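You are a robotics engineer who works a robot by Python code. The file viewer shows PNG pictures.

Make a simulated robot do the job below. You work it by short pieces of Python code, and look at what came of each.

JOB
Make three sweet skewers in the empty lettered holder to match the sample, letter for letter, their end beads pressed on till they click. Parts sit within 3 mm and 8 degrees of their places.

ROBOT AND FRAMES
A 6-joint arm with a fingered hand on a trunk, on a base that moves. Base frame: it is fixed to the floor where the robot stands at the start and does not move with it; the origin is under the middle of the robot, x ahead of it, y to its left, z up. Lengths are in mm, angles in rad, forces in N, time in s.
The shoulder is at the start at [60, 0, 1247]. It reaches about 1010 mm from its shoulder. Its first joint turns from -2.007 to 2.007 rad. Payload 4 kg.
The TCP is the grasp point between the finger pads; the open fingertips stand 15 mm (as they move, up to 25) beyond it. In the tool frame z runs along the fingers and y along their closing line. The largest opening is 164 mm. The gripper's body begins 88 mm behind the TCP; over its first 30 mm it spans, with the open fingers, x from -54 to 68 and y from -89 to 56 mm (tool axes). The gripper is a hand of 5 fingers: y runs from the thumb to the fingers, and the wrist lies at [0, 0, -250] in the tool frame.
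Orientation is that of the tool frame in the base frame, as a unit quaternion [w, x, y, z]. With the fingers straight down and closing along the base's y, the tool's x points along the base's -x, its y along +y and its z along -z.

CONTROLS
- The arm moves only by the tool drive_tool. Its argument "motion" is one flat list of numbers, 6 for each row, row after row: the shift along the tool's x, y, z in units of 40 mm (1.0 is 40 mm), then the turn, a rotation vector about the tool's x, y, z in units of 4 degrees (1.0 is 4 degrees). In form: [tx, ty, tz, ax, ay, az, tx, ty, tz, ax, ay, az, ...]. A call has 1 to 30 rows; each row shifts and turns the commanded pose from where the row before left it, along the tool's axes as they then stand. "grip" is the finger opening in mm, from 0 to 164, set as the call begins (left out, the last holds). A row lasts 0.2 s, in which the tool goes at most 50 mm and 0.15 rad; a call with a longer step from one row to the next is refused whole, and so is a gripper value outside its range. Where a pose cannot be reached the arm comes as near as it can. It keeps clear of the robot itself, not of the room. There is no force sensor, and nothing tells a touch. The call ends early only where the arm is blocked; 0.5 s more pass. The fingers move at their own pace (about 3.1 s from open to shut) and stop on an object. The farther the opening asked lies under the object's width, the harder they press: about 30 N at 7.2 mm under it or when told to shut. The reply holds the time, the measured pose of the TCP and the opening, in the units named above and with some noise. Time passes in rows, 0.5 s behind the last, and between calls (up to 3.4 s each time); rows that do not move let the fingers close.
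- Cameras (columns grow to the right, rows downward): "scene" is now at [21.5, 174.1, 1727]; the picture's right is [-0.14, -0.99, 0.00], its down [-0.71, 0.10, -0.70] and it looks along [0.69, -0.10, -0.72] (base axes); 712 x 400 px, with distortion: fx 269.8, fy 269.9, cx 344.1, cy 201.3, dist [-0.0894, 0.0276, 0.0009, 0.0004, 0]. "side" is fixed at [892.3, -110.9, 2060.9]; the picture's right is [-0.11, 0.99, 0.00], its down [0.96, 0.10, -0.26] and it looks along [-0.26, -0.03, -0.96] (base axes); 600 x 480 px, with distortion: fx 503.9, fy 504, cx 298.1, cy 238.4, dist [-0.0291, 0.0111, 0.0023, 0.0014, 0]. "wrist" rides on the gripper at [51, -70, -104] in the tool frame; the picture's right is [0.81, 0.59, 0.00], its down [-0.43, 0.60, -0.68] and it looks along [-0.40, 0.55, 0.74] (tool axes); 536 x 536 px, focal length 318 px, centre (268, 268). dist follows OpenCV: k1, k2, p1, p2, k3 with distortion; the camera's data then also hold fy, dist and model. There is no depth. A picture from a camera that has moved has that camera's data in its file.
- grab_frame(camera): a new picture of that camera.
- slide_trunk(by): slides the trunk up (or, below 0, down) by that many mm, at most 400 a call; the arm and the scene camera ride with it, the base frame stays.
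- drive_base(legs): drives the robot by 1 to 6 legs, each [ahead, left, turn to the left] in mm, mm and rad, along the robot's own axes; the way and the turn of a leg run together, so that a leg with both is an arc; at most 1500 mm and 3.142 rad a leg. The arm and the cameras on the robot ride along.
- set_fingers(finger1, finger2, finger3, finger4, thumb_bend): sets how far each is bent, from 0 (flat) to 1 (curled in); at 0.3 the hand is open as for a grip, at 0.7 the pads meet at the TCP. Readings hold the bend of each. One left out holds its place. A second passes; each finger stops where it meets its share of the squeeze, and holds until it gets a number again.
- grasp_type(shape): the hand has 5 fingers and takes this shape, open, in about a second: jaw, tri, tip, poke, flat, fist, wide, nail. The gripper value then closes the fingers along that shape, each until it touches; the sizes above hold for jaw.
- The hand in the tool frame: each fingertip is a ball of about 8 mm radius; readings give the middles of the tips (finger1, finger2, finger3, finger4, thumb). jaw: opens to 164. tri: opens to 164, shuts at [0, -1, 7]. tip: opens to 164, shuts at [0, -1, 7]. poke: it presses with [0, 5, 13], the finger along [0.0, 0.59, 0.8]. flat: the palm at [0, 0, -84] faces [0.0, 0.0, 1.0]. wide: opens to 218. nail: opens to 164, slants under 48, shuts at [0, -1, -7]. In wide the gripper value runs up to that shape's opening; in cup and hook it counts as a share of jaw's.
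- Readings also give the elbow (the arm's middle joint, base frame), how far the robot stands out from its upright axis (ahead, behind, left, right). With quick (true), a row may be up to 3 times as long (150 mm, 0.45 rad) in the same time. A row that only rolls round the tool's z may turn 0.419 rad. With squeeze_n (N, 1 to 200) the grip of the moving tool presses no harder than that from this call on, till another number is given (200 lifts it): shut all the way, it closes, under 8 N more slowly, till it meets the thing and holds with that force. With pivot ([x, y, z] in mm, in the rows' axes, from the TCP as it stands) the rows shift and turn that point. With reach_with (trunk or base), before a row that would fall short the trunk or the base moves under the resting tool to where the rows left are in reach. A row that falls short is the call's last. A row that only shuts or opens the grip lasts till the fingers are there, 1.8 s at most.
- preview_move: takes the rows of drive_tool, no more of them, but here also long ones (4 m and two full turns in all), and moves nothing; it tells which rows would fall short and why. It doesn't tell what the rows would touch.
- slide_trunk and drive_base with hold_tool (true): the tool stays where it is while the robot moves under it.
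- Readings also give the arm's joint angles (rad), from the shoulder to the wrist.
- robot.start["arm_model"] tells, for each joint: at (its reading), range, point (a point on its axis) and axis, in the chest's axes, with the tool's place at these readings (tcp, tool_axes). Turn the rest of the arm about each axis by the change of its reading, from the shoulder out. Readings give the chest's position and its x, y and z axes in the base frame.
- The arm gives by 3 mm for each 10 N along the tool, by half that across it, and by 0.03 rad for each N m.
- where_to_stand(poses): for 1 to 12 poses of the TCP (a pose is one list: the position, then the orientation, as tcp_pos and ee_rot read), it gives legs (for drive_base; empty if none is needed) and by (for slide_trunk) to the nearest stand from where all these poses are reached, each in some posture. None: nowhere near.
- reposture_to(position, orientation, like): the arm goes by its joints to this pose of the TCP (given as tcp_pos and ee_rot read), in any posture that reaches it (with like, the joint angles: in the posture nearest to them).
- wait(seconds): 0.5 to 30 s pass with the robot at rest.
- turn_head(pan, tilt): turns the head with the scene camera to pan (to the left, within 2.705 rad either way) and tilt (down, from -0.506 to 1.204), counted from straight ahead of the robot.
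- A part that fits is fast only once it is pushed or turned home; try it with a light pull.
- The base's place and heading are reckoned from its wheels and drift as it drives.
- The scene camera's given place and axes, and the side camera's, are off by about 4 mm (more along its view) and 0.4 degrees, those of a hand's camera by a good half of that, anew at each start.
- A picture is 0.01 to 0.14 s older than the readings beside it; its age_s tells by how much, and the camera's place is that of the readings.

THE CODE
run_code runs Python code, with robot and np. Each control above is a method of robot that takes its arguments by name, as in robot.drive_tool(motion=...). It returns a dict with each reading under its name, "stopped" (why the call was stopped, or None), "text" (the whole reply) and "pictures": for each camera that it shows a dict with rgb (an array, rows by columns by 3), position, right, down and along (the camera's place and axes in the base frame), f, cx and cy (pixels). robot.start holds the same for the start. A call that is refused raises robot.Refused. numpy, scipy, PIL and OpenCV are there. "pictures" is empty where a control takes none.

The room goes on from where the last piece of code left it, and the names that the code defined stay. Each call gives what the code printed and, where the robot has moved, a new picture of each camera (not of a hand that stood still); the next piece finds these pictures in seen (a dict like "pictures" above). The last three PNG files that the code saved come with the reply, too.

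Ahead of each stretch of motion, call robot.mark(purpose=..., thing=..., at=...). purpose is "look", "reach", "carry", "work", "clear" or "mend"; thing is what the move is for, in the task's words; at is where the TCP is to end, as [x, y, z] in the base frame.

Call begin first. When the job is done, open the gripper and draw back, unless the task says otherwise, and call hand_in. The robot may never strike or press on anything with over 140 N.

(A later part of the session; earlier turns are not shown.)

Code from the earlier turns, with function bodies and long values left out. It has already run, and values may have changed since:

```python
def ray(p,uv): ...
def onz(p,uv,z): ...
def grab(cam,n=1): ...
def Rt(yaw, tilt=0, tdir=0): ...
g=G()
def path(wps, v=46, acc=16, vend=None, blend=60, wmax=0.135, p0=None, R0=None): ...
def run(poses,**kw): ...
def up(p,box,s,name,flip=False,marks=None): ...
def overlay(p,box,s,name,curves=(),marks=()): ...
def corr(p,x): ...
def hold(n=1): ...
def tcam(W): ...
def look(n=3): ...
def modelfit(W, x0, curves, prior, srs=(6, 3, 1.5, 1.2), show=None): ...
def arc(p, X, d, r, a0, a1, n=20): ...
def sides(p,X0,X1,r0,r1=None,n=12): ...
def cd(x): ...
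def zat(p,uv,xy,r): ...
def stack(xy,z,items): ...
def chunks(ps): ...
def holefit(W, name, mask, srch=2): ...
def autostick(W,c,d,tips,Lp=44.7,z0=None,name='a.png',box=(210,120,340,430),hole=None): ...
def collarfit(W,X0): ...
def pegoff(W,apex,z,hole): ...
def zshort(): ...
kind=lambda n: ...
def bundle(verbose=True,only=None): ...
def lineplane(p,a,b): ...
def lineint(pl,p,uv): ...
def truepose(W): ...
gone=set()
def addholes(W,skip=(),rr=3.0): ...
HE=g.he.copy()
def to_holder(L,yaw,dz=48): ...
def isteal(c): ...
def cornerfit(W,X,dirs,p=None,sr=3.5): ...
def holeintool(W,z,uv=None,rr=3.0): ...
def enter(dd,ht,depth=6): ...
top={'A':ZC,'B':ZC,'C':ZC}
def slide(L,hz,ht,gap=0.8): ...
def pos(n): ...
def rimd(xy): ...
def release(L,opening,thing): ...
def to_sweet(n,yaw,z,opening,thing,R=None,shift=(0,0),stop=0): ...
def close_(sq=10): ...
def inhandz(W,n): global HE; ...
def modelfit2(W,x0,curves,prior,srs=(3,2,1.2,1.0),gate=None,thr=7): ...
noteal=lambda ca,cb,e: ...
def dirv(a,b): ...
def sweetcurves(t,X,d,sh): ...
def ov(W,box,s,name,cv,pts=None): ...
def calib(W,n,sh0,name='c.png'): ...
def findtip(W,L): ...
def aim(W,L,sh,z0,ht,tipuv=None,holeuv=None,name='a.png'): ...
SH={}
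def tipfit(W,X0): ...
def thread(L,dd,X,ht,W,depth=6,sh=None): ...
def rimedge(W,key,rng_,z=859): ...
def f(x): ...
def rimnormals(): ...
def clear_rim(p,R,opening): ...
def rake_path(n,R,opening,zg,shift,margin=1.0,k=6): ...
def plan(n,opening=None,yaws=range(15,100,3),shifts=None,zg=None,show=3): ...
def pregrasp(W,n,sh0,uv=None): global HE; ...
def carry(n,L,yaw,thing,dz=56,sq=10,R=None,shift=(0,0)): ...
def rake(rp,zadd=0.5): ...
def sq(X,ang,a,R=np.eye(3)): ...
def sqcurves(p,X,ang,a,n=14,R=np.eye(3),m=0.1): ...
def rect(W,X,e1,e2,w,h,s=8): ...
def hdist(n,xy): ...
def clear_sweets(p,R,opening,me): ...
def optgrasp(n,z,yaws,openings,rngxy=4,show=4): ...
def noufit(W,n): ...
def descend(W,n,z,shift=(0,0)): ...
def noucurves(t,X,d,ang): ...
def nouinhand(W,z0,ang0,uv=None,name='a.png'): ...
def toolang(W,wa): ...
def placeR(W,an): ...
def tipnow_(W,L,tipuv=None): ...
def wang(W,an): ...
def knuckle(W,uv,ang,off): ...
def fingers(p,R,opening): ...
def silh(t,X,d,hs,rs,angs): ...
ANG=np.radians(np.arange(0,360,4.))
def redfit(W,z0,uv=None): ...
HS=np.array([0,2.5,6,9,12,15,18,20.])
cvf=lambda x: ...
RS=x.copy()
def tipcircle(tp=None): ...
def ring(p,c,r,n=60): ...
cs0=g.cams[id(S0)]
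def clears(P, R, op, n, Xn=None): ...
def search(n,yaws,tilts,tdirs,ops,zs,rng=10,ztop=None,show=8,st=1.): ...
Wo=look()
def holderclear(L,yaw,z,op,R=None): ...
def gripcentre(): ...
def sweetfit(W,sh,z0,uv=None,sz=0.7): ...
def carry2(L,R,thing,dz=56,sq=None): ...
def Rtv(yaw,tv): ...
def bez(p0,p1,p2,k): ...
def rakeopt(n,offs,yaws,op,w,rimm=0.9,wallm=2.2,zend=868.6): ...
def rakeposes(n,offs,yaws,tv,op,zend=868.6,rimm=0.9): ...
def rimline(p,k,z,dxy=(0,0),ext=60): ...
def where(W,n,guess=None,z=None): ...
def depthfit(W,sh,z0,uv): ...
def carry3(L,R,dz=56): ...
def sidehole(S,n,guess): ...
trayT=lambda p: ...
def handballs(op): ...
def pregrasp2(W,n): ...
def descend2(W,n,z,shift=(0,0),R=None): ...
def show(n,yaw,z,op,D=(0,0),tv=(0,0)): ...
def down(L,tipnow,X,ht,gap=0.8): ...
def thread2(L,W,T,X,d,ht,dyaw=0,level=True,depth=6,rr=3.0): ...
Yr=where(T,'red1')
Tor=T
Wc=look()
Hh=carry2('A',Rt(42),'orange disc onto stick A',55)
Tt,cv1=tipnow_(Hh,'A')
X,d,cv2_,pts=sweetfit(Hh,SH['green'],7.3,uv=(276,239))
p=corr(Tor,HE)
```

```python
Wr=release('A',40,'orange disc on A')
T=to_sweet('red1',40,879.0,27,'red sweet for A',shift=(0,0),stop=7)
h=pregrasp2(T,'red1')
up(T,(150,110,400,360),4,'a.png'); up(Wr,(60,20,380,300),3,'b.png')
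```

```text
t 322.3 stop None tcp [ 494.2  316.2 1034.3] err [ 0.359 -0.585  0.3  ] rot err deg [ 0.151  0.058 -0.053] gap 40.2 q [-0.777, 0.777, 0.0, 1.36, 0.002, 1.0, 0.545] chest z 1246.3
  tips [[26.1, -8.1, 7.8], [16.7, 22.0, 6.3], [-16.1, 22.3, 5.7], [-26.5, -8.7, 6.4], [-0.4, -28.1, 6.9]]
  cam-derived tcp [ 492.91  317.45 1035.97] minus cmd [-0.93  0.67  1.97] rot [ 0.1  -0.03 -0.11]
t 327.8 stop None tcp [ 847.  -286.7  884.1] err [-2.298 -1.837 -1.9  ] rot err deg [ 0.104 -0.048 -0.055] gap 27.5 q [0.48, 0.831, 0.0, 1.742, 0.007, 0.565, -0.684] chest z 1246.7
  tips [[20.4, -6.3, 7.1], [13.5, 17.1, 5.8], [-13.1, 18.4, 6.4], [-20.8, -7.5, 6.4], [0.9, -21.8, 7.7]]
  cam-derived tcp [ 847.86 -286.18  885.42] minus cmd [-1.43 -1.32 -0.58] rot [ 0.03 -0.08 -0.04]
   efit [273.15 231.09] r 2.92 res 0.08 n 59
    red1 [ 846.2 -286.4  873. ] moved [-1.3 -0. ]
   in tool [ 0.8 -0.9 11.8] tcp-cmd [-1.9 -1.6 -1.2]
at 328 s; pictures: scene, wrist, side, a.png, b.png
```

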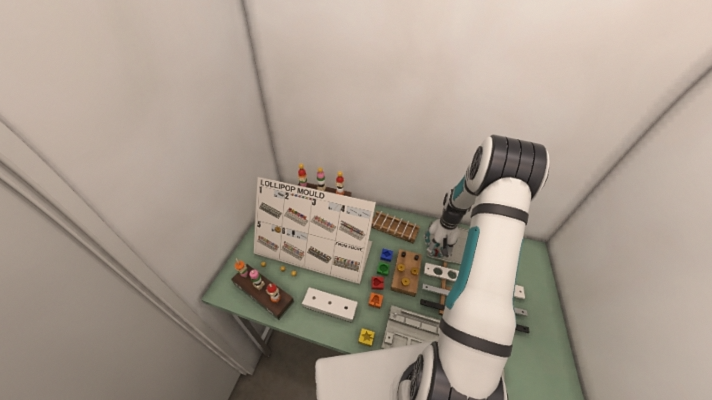

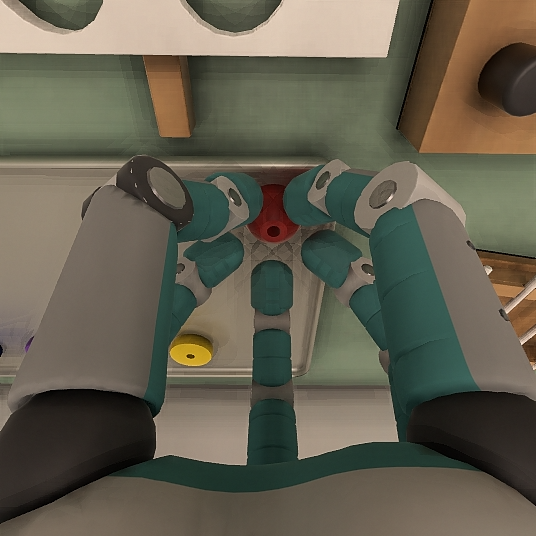

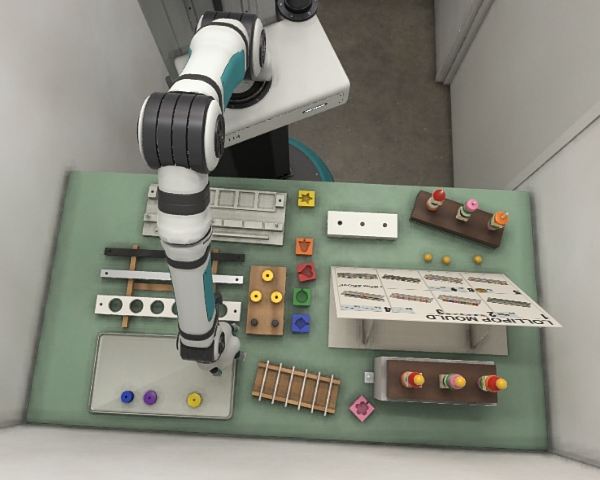

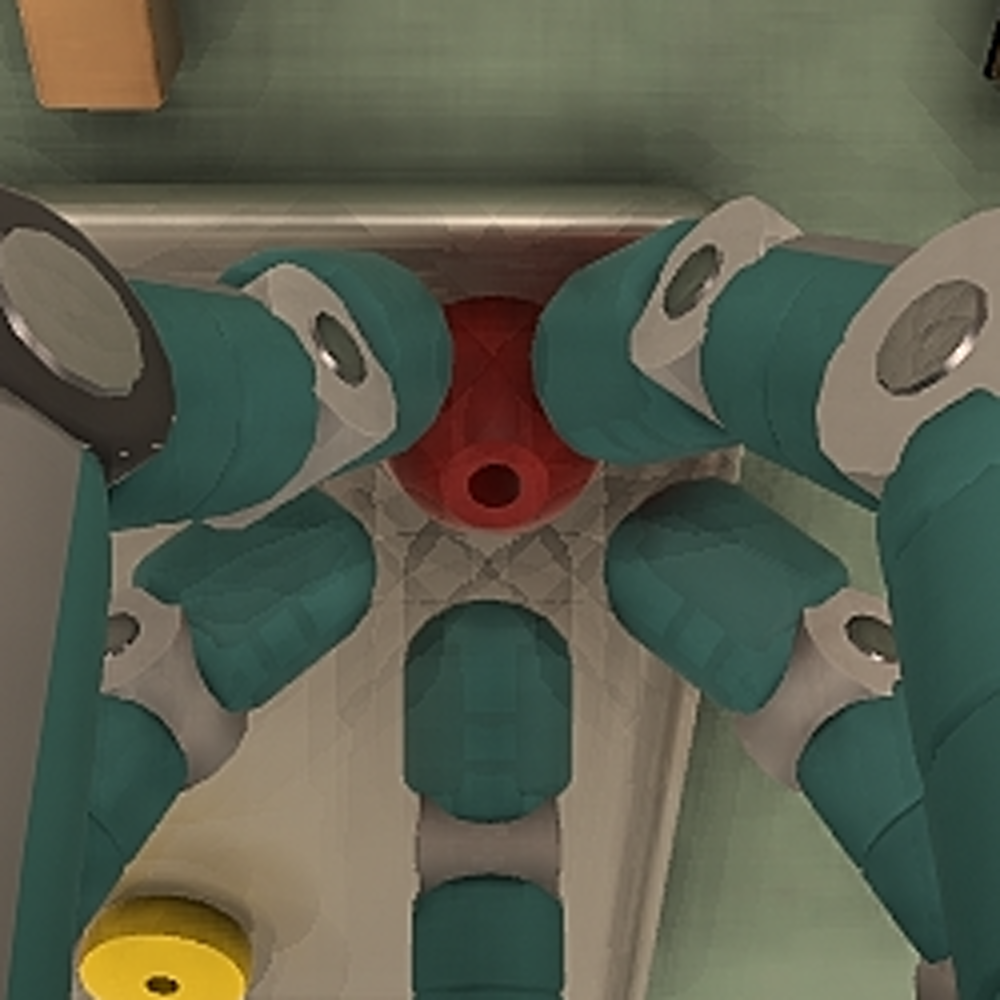

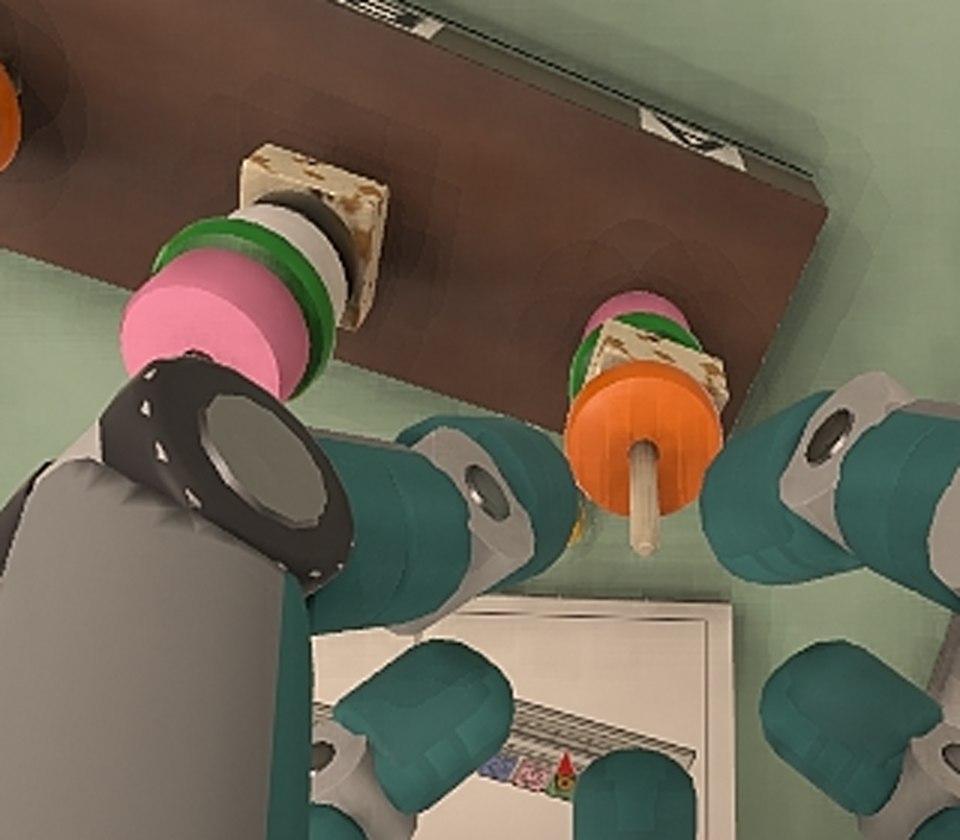

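```python
dv=g.X['red1'][:2]-T['tp'][:2]; p0=np.r_[g.cp[:2]+dv,880.0]; p1=p0+[12,-11,0]
robot.mark(purpose='reach',thing='red sweet for A, drawn out of the corner',at=(p1+[-1.9,-1.6,-1]).tolist())
r=run(path([(p0,None,2),(p1,None)],v=5,acc=5,vend=5)); T2=look()
Y=where(T2,'red1',T2['tp']+[-1.5,1.5,0]); print(T2['tp'],rimd(Y[:2]))
overlay(T2,(100,80,440,400),3,'a.png',[rimline(corr(T2,HE),k,860) for k in 'nl'])
```

```text
t 329.2 stop None tcp [ 858.7 -296.3  880.4] err [-1.414 -0.496  0.4  ] rot err deg [ 0.104 -0.048 -0.055] gap 27.5 q [0.499, 0.86, 0.0, 1.698, 0.007, 0.581, -0.703] chest z 1246.7
  tips [[20.4, -6.3, 7.1], [13.5, 17.1, 5.8], [-13.1, 18.4, 6.4], [-20.8, -7.5, 6.4], [0.9, -21.8, 7.7]]
  cam-derived tcp [ 858.09 -295.35  879.97] minus cmd [-2.03  0.45 -0.03] rot [ 0.25 -0.09  0.04]
   efit [281.97 237.66] r 2.87 res 0.11 n 59
    red1 [ 857.1 -292.   873. ] moved [10.8 -5.7]
[ 858.394 -295.825  880.186] [ 34.839 143.178 289.787  36.009]
at 329 s; pictures: scene, wrist, side, a.png
```

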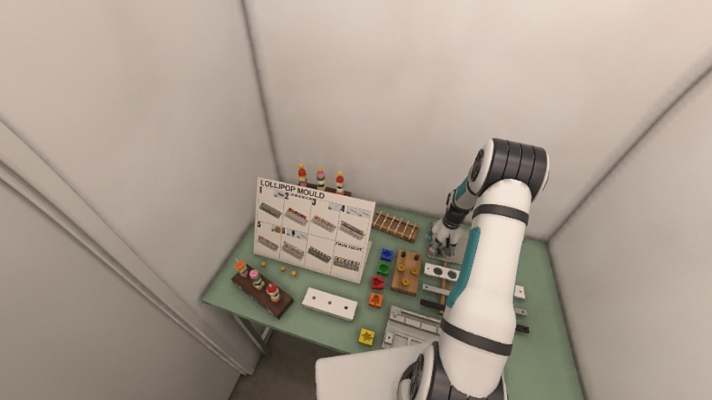

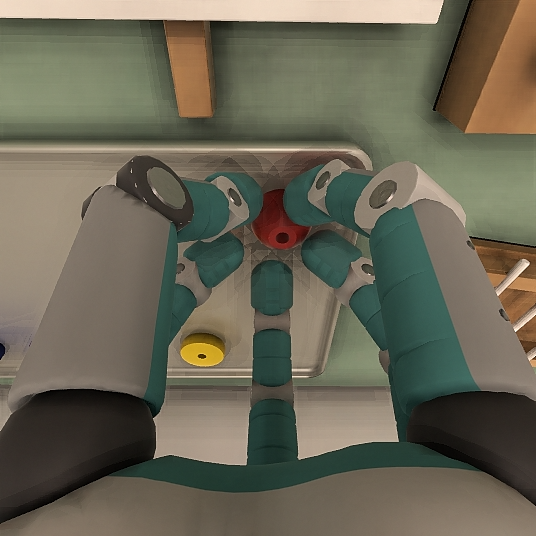

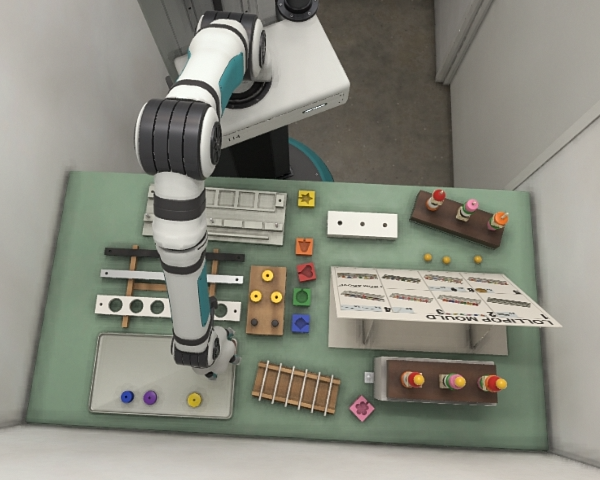

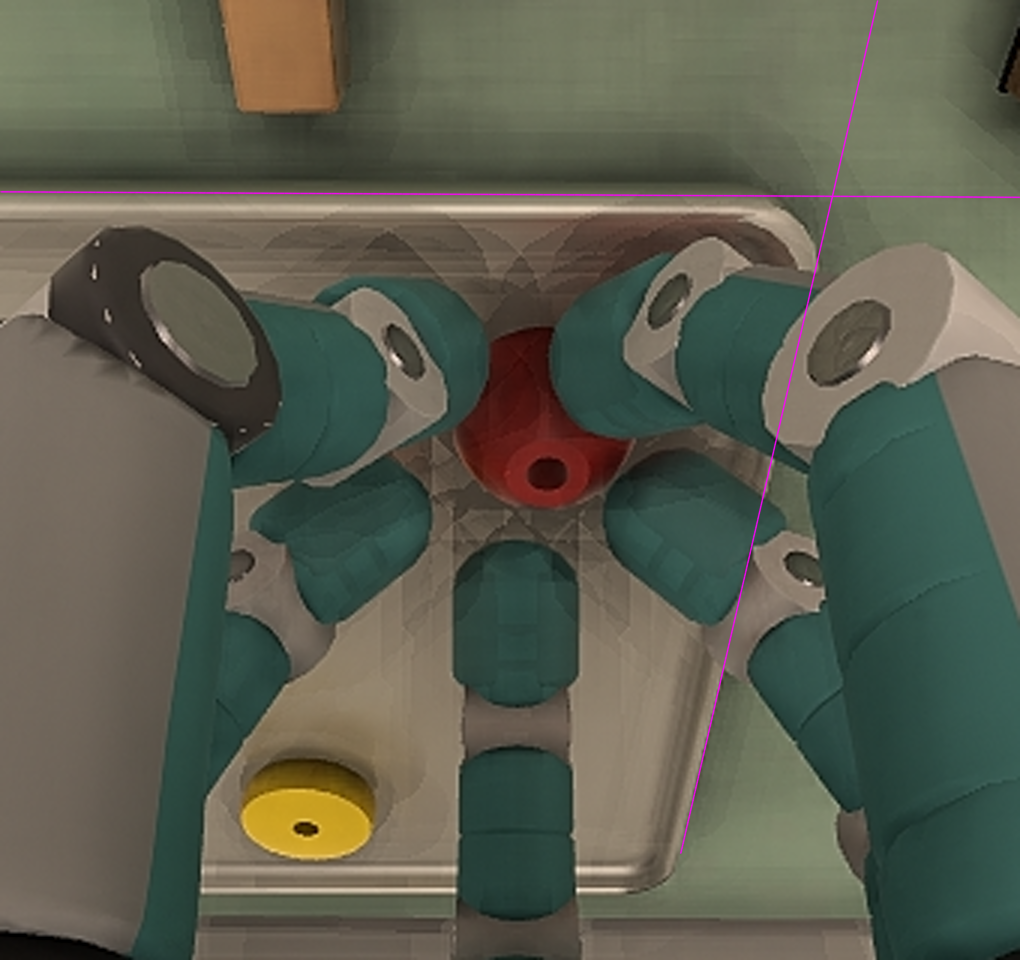

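```python
g.X['red1']=Y; dv=Y[:2]+[0.3,-0.8]-T2['tp'][:2]; tp=np.r_[g.cp[:2]+dv,870.2]
robot.mark(purpose='reach',thing='red sweet for A',at=[float(Y[0]),float(Y[1]),870.3])
r=run(path([(np.r_[tp[:2],877.5],None,2),(tp,None)],v=6,acc=5,vend=5),grip=35); T3=look()
X3,_=holeintool(T3,T3['tp'][2]-873,None,2.9); print(T3['tp'])
t3=tcam(T3); overlay(T3,(220,180,330,290),8,'a.png',[silh(t3,X3,-T3['tR'][2],HS,RS,ANG)])
```

```text
t 330.2 stop None tcp [ 858.8 -293.8  869.6] err [-0.287 -0.992 -0.6  ] rot err deg [ 0.104 -0.048 -0.055] gap 35.0 q [0.494, 0.881, 0.0, 1.693, 0.007, 0.564, -0.698] chest z 1246.7
  tips [[24.0, -8.2, 6.9], [14.7, 20.9, 7.2], [-15.0, 20.3, 5.7], [-24.3, -8.2, 6.0], [0.2, -25.1, 7.4]]
  cam-derived tcp [ 857.64 -295.07  870.29] minus cmd [-1.45 -2.26  0.09] rot [ 0.01 -0.06 -0.08]
   hole px [277.19 254.49] r 2.87 res 0.12 n 59 tool [ 1.49  0.7  -3.06]
[ 858.218 -294.434  869.944]
at 330 s; pictures: scene, wrist, side, a.png
```

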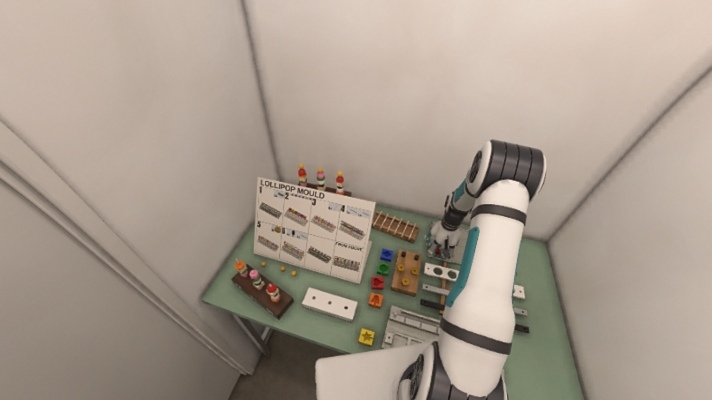

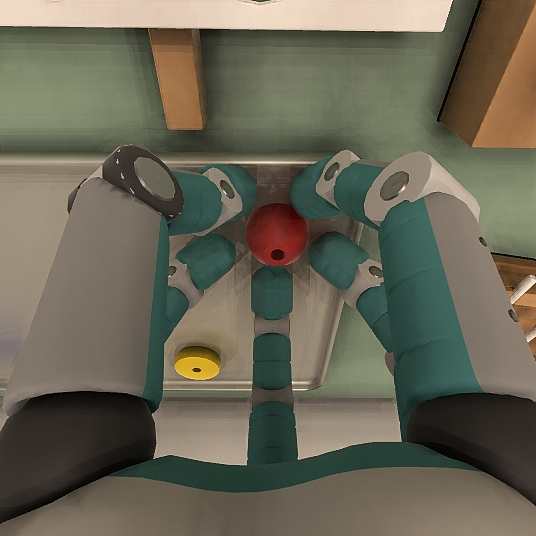

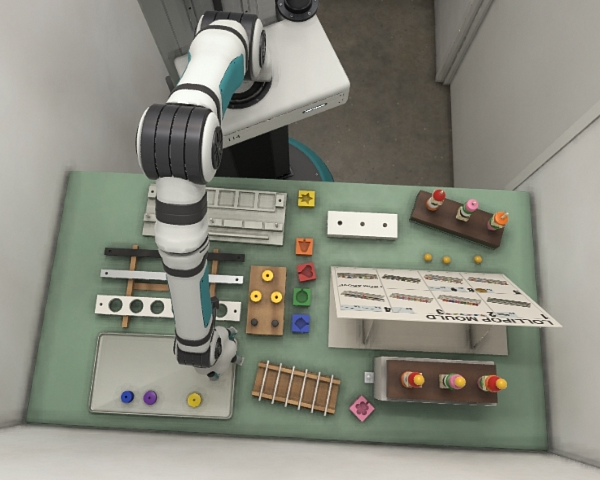

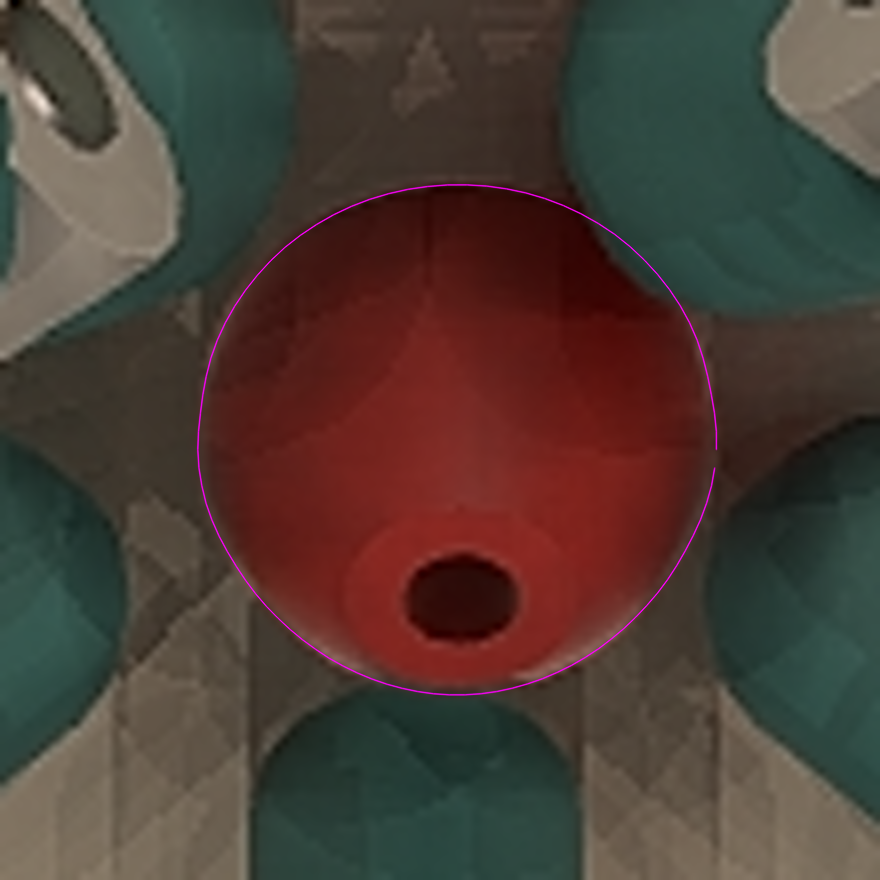

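```python
Hh=carry('red1','A',42,'red sweet onto stick A',dz=55)
Tt,cv1=tipnow_(Hh,'A'); X,d,cv2_,pts=redfit(Hh,-3.2); print(tipcircle())
print((Tt-(Hh['tp']+Hh['tR']@(X+20*d))).round(2),Tt); ov(Hh,(220,160,330,300),8,'a.png',cv1+cv2_,pts)
```

```text
t 331.3 stop None tcp [ 858.9 -293.6  869.7] err [-0.187 -0.792 -0.5  ] rot err deg [ 0.104 -0.048 -0.055] gap 22.8 q [0.494, 0.881, 0.0, 1.693, 0.007, 0.565, -0.698] chest z 1246.6
  tips [[18.1, -5.8, 8.1], [10.8, 16.6, 6.3], [-11.3, 15.5, 7.9], [-19.4, -5.4, 5.9], [0.1, -19.0, 6.6]]
  cam-derived tcp [ 857.74 -294.86  870.49] minus cmd [-1.35 -2.05  0.29] rot [ 0.02 -0.06 -0.08]
t 336.9 stop None tcp [ 493.3  319.5 1054.1] err [-0.839  1.671  0.146] rot err deg [ 0.209 -0.093 -0.158] gap 22.7 q [-0.778, 0.752, 0.0, 1.347, 0.002, 1.035, 0.546] chest z 1246.4
  tips [[18.1, -5.8, 8.1], [12.0, 16.0, 5.9], [-10.9, 16.4, 6.3], [-18.7, -7.0, 5.9], [-0.2, -18.3, 5.9]]
  cam-derived tcp [ 492.5   317.54 1056.15] minus cmd [-1.64 -0.29  2.2 ] rot [ 0.21 -0.01 -0.25]
   tip px [270.64 182.77] shift from guess [-0.35 -0.24 -0.09  0.01] res 0.09 n 36/36
   hole px [274.55 257.97] r 2.91 res 0.09 n 59 tool [-0.38  1.5  -3.2 ]
   sweet top [-0.58  1.81 -2.75] tilt deg [-0.4 -1.5] res 0.16 n 95 centroid [0.1 0.3 6.4]
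(array([-0.299,  0.682, 19.407]), array([ 0.101,  0.238, -0.448,  0.533, -0.425]))
[ -2.27  -1.01 -39.08] [492.098 317.895 998.812]
at 337 s; pictures: scene, wrist, side, a.png
```

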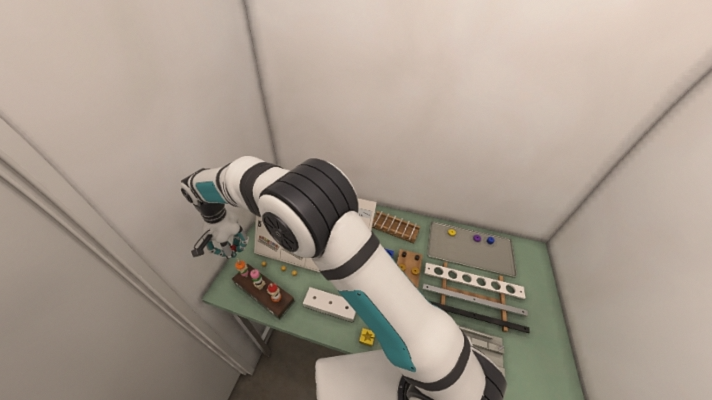

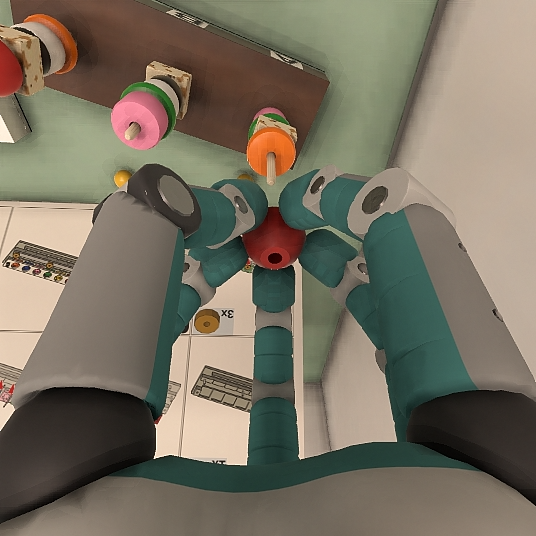

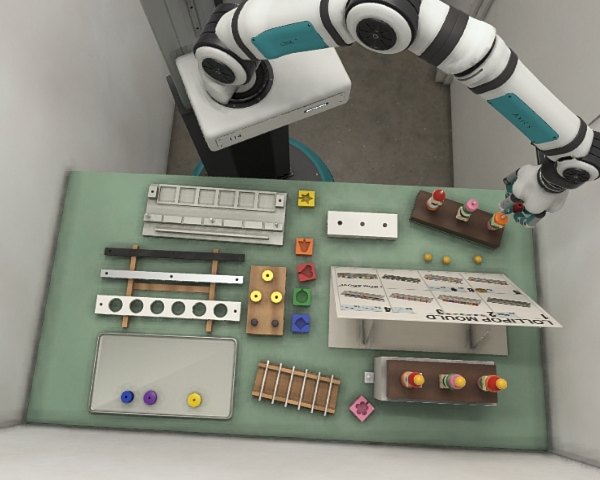

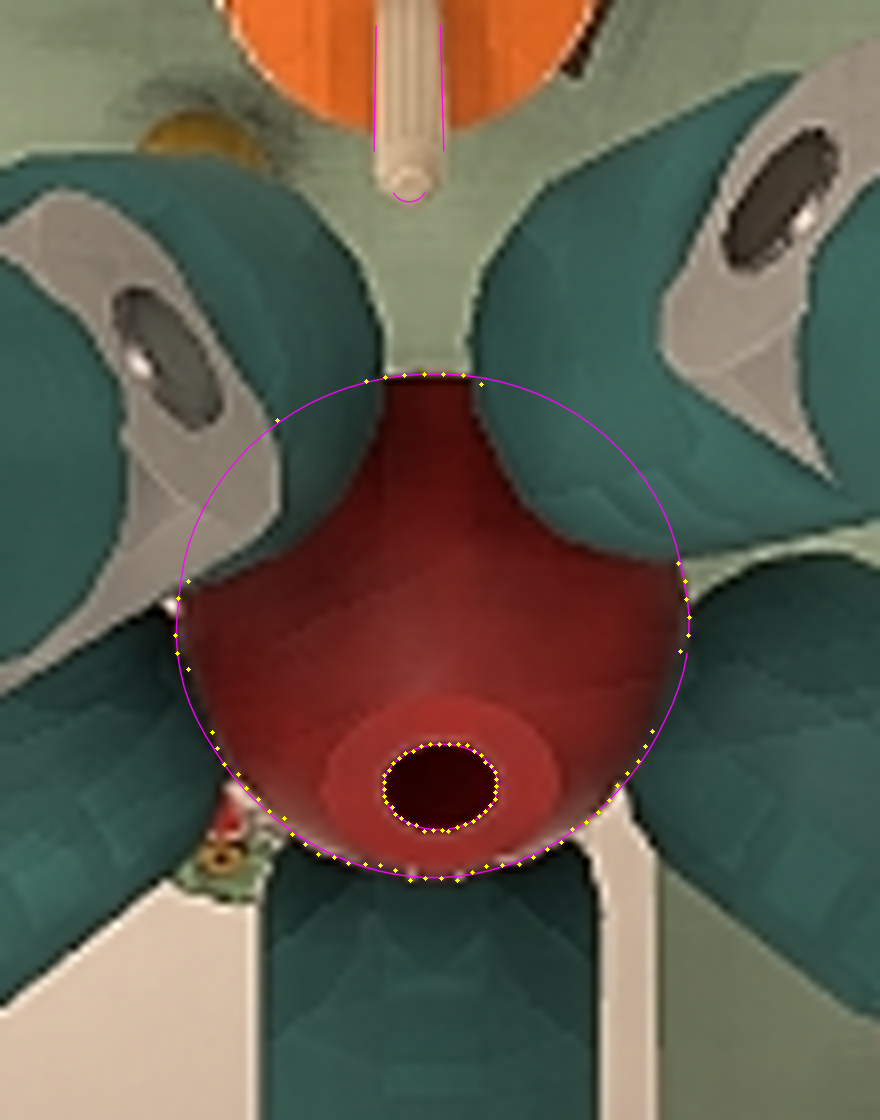

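```python
X,_=holeintool(Hh,-3.4,(274.5,258),2.9)
Wd=thread2('A',Hh,Tt,X,d,20,level=False,rr=2.9); print(top)
print({n:g.X[n].round(1) for n in ('b1','b2','b3')})
```

```text
hole px [274.55 257.97] r 2.90 res 0.08 n 59 tool [-0.28  1.35 -3.4 ]
   mouth -> tip [ -1.72  -0.92 -39.72]
t 338.4 stop None tcp [ 492.   317.7 1009.8] err [-0.414  0.792  1.57 ] rot err deg [ 0.105 -0.047 -0.158] gap 22.7 q [-0.778, 0.815, 0.0, 1.367, 0.002, 0.956, 0.548] chest z 1246.4
  tips [[18.1, -5.8, 8.1], [10.7, 15.9, 6.0], [-10.9, 16.4, 6.3], [-18.7, -7.0, 5.9], [-0.2, -18.3, 5.9]]
  cam-derived tcp [ 493.33  316.54 1009.66] minus cmd [ 0.92 -0.37  1.43] rot [ 0.13 -0.1  -0.15]
   hole px [274.34 257.97] r 2.89 res 0.09 n 59 tool [-0.35  1.3  -3.4 ]
   short by 0.3, sweet shifted 0.1
t 339.5 stop None tcp [491.2 317.2 980.5] err [-1.427  0.233  1.45 ] rot err deg [ 0.209 -0.093 -0.158] gap 22.7 q [-0.778, 0.859, 0.0, 1.367, 0.002, 0.909, 0.548] chest z 1246.4
  tips [[18.1, -5.8, 8.1], [10.7, 15.9, 6.0], [-10.9, 16.4, 6.3], [-18.7, -7.0, 5.9], [-0.2, -18.3, 5.9]]
  cam-derived tcp [491.71 316.78 980.95] minus cmd [-0.92 -0.19  1.9 ] rot [ 0.19 -0.08 -0.2 ]
   seated; short by 1.7
{'A': 982.6999999999999, 'B': 984.9, 'C': 984.9}
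{'b1': array([569.2, 300.2, 858. ]), 'b2': array([578.9, 223.9, 858.5]), 'b3': array([577.4, 178. , 857.8])}
at 340 s; pictures: scene, wrist, side, b.png
```

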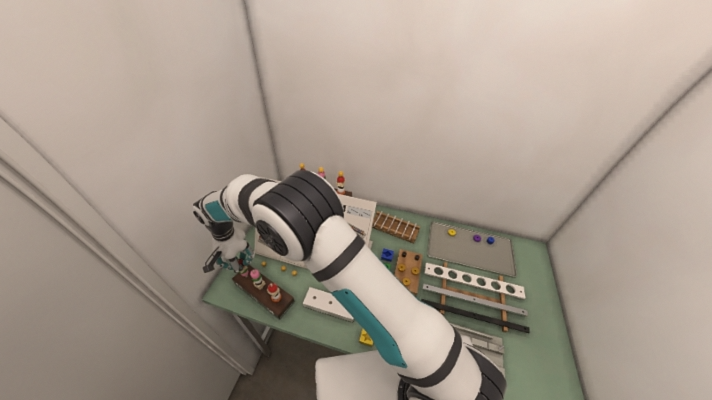

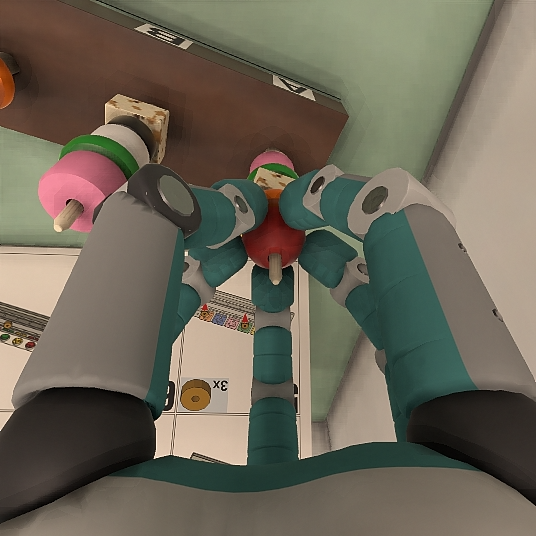

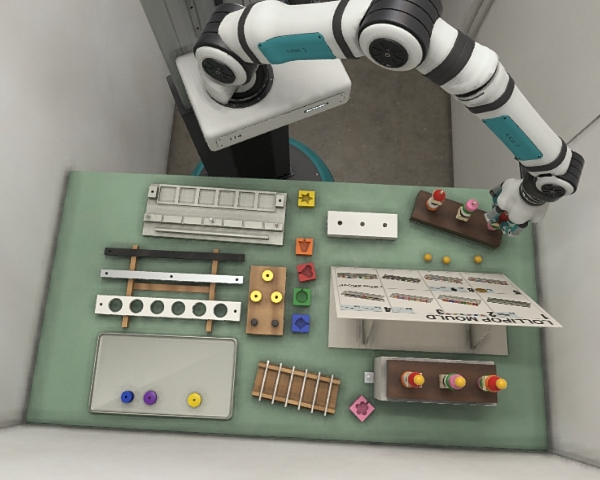

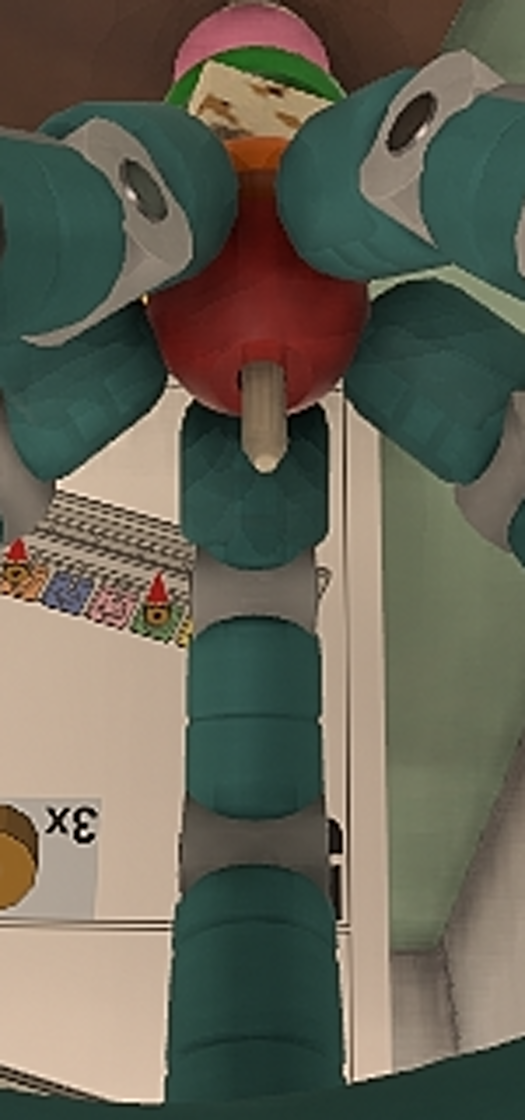

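```python
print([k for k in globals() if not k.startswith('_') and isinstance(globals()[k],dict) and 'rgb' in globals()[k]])
up(Wo,(100,20,480,380),3,'a.png')
up(Hh,(0,0,400,300),3,'b.png')
up(grab('side',4),(400,170,540,300),8,'c.png')
```

```text
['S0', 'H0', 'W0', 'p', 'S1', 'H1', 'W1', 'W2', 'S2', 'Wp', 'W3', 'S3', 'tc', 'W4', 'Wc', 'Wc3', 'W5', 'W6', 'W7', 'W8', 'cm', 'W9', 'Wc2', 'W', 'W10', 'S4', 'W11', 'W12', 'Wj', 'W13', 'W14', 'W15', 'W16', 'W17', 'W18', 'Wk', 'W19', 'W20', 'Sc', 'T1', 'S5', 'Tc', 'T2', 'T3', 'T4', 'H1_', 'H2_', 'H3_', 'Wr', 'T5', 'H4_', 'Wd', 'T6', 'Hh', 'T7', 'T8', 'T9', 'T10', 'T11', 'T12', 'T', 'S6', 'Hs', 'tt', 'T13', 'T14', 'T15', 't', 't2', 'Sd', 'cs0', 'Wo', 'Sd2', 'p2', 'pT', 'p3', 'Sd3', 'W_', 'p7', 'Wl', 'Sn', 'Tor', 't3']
at 340 s; pictures: a.png, b.png, c.png
```

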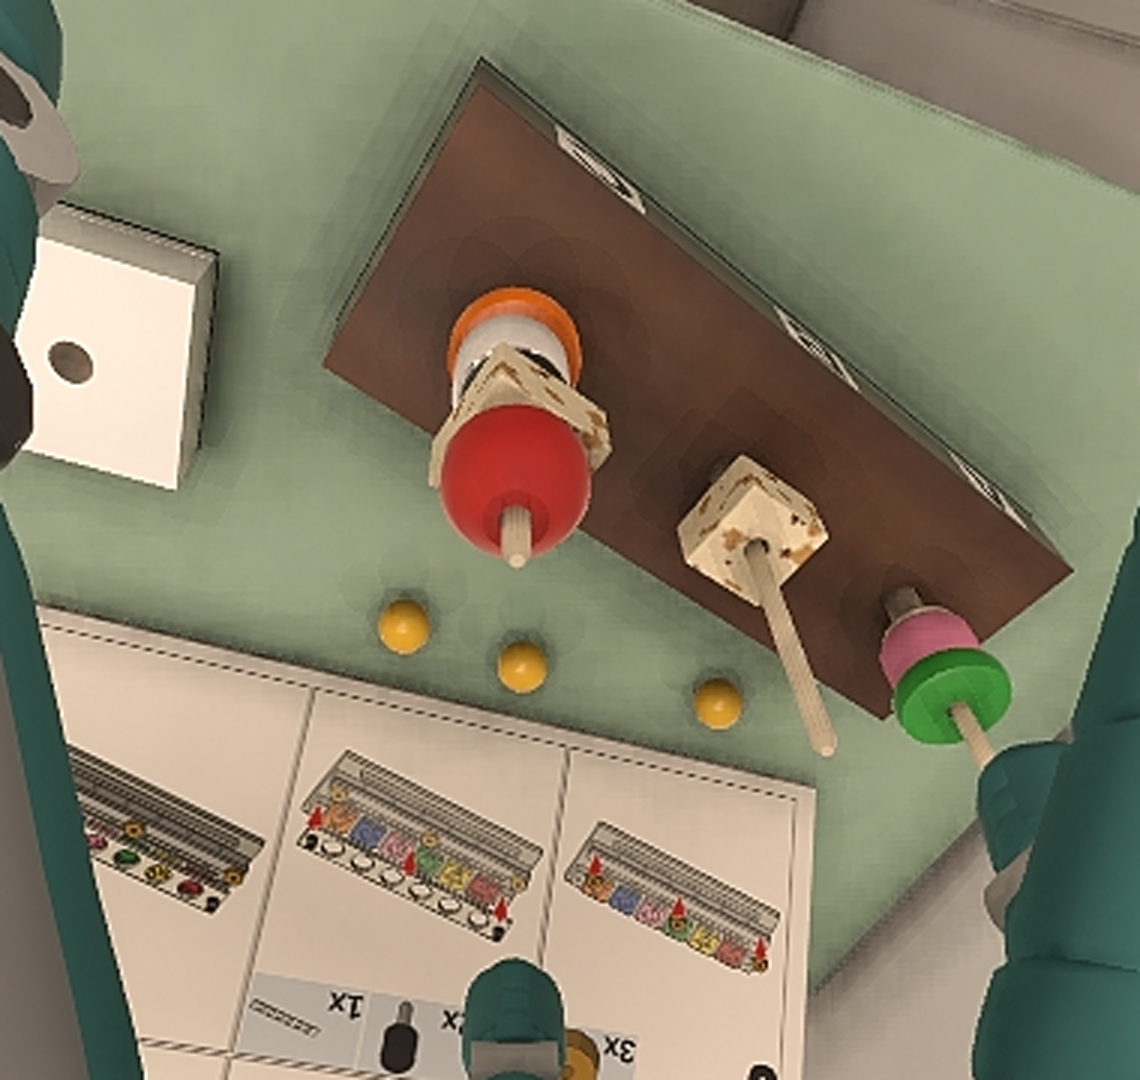

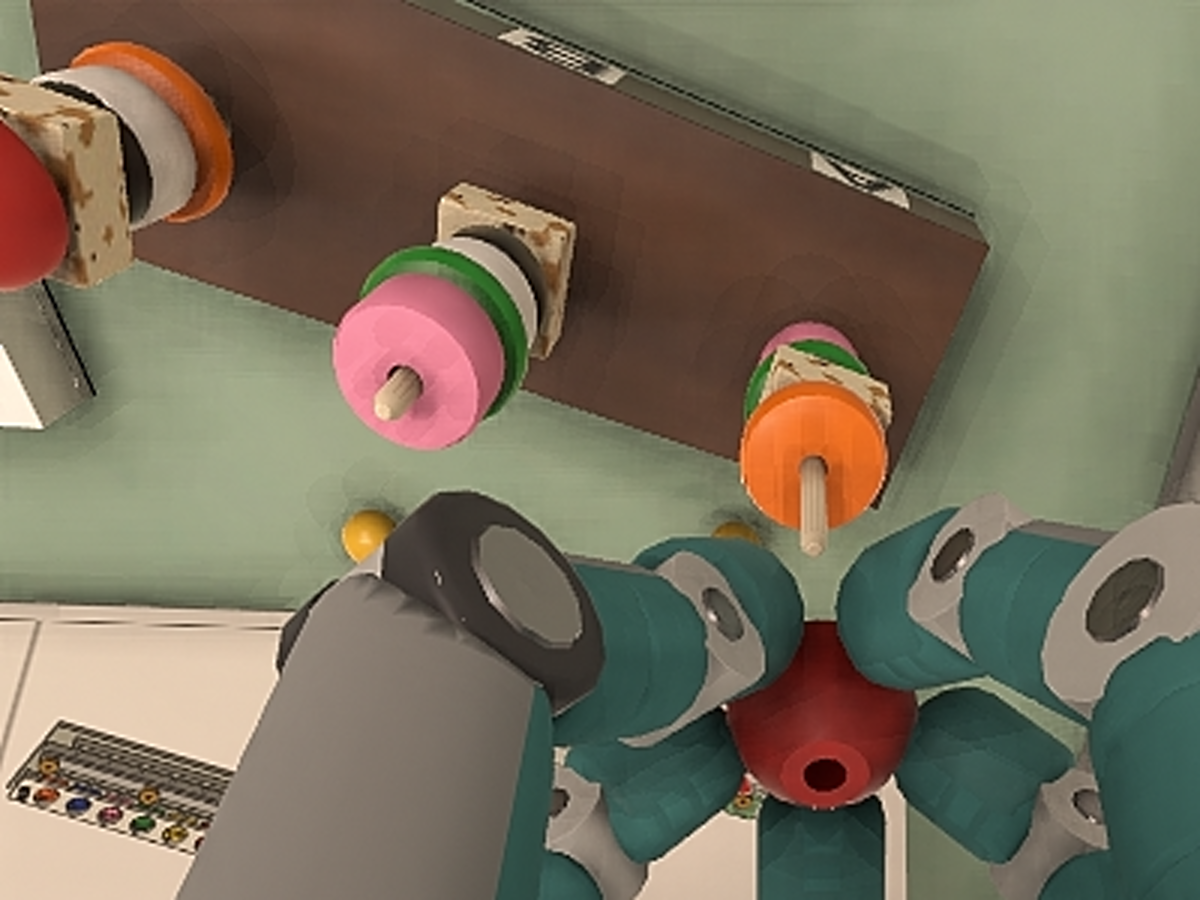

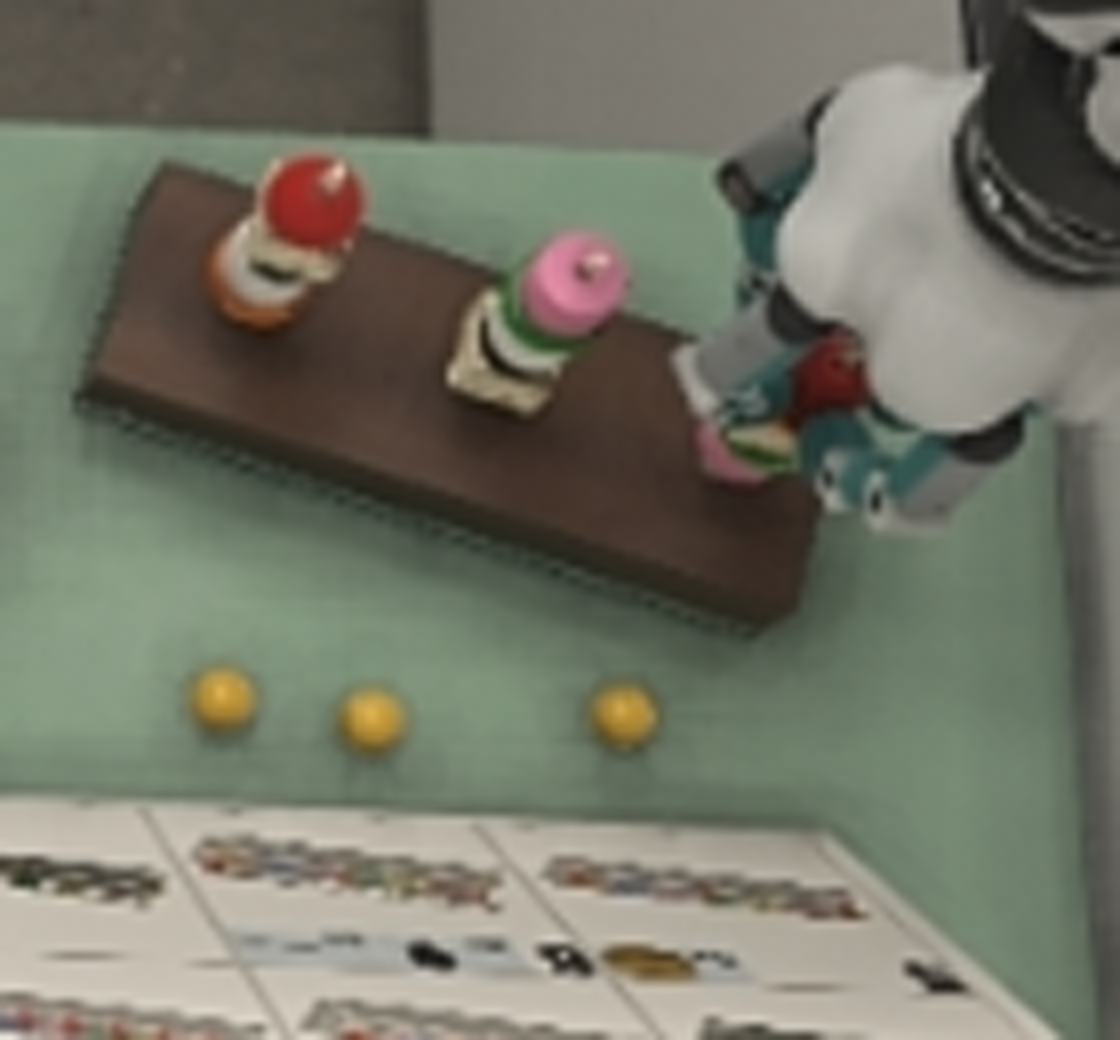

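```python
po=corr(Wo,HE); z3=lambda u,v,o=(100,20),s=3:(o[0]+(u+.5)/s-.5,o[1]+(v+.5)/s-.5)
HC=np.array([onz(po,z3(*uv),884.2) for uv in [(484,82),(325,365),(884,717),(1073,571)]]); print(HC.round(1))
ph=corr(Hh,HE); print([onz(ph,z3(*uv,o=(0,0)),884.2).round(1) for uv in [(989,246),(876,508),(140,262),(735,460)]])
print('foot',[onz(po,z3(*uv),850).round(1) for uv in [(45,603),(815,788)]],[onz(ph,z3(*uv,o=(0,0)),850).round(1) for uv in [(5,603),(285,611)]])
print('side foot',[onz(cs0,z3(*uv,o=(400,170),s=8),850).round(1) for uv in [(5,793),(830,831)]])
YB_=[onz(po,z3(*uv),858).round(1) for uv in [(718,704),(522,667),(404,627)]]; print(YB_)
e=HC[2,:2]-HC[1,:2]; e/=np.linalg.norm(e); nH=np.array([e[1],-e[0]]); print(np.degrees(np.arctan2(e[1],e[0])),[((g.X[b][:2]-HC[1,:2])@nH).round(1) for b in ('b1','b2','b3')])
up(Wo,(200,215,390,300),6,'a.png')
```

```text
[[413.6 147.7 884.2]
 [486.3 129.9 884.2]
 [536.4 342.2 884.2]
 [465.7 360.  884.2]]
[array([464.3, 360.6, 884.2]), array([536.4, 342.9, 884.2]), array([490. , 146.3, 884.2]), array([526. , 299.7, 884.2])]
foot [array([620.1,  55.3, 850. ]), array([602.1, 367. , 850. ])] [array([621. ,  36.2, 850. ]), array([614.1, 137. , 850. ])]
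side foot [array([611.8, 115.1, 850. ]), array([596. , 366.8, 850. ])]
[array([570., 300., 858.]), array([580.2, 223.4, 858. ]), array([578.4, 177.5, 858. ])]
76.71201418737736 [np.float64(41.5), np.float64(68.5), np.float64(77.6)]
at 340 s; pictures: a.png
```

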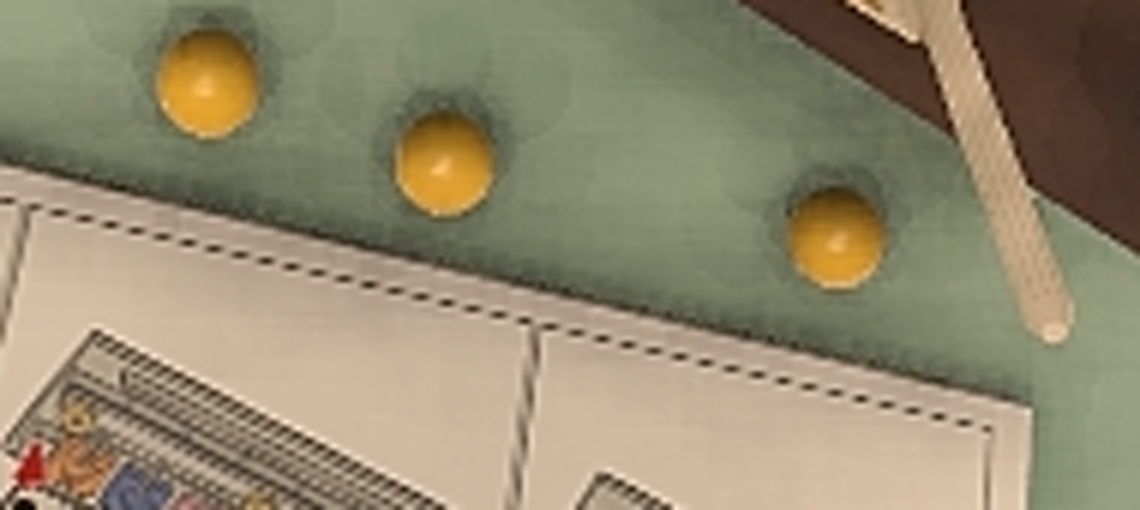

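```python
t=tcam(T)
def onplane(t,uv,n,c):
    o,v=ray(t,uv); return o+v*(c-o@n)/(v@n)
for w in (9.5,11):
    for name,uv,a,sg in [('th knuckle',(168,188),0,1),('th distal',(234,195),0,1),('f1 knuckle',(384,195),72,-1),('f1 distal',(323,180),72,-1),('f2 distal',(365,269),144,-1),('f4 distal',(181,269),288,1)]:
        a=np.radians(a); u=np.array([np.sin(a),-np.cos(a),0]); n=sg*np.array([np.cos(a),np.sin(a),0]); Q=onplane(t,uv,n,w); print(w,name,'r %.1f z %.1f'%(Q@u,Q[2]))
up(T,(70,130,300,400),4.5,'a.png',marks=[(168,188),(234,195),(181,269)])
up(T,(270,130,500,400),4.5,'b.png',marks=[(384,195),(323,180),(365,269)])
```

```text
9.5 th knuckle r 54.0 z -38.5
9.5 th distal r 34.7 z -14.0
9.5 f1 knuckle r 52.7 z -39.4
9.5 f1 distal r 38.5 z -10.2
9.5 f2 distal r 35.1 z -9.3
9.5 f4 distal r 35.3 z -9.5
11 th knuckle r 54.6 z -41.0
11 th distal r 36.0 z -17.5
11 f1 knuckle r 53.2 z -41.6
11 f1 distal r 39.5 z -13.5
11 f2 distal r 33.7 z -11.3
11 f4 distal r 34.1 z -11.4
at 340 s; pictures: a.png, b.png
```

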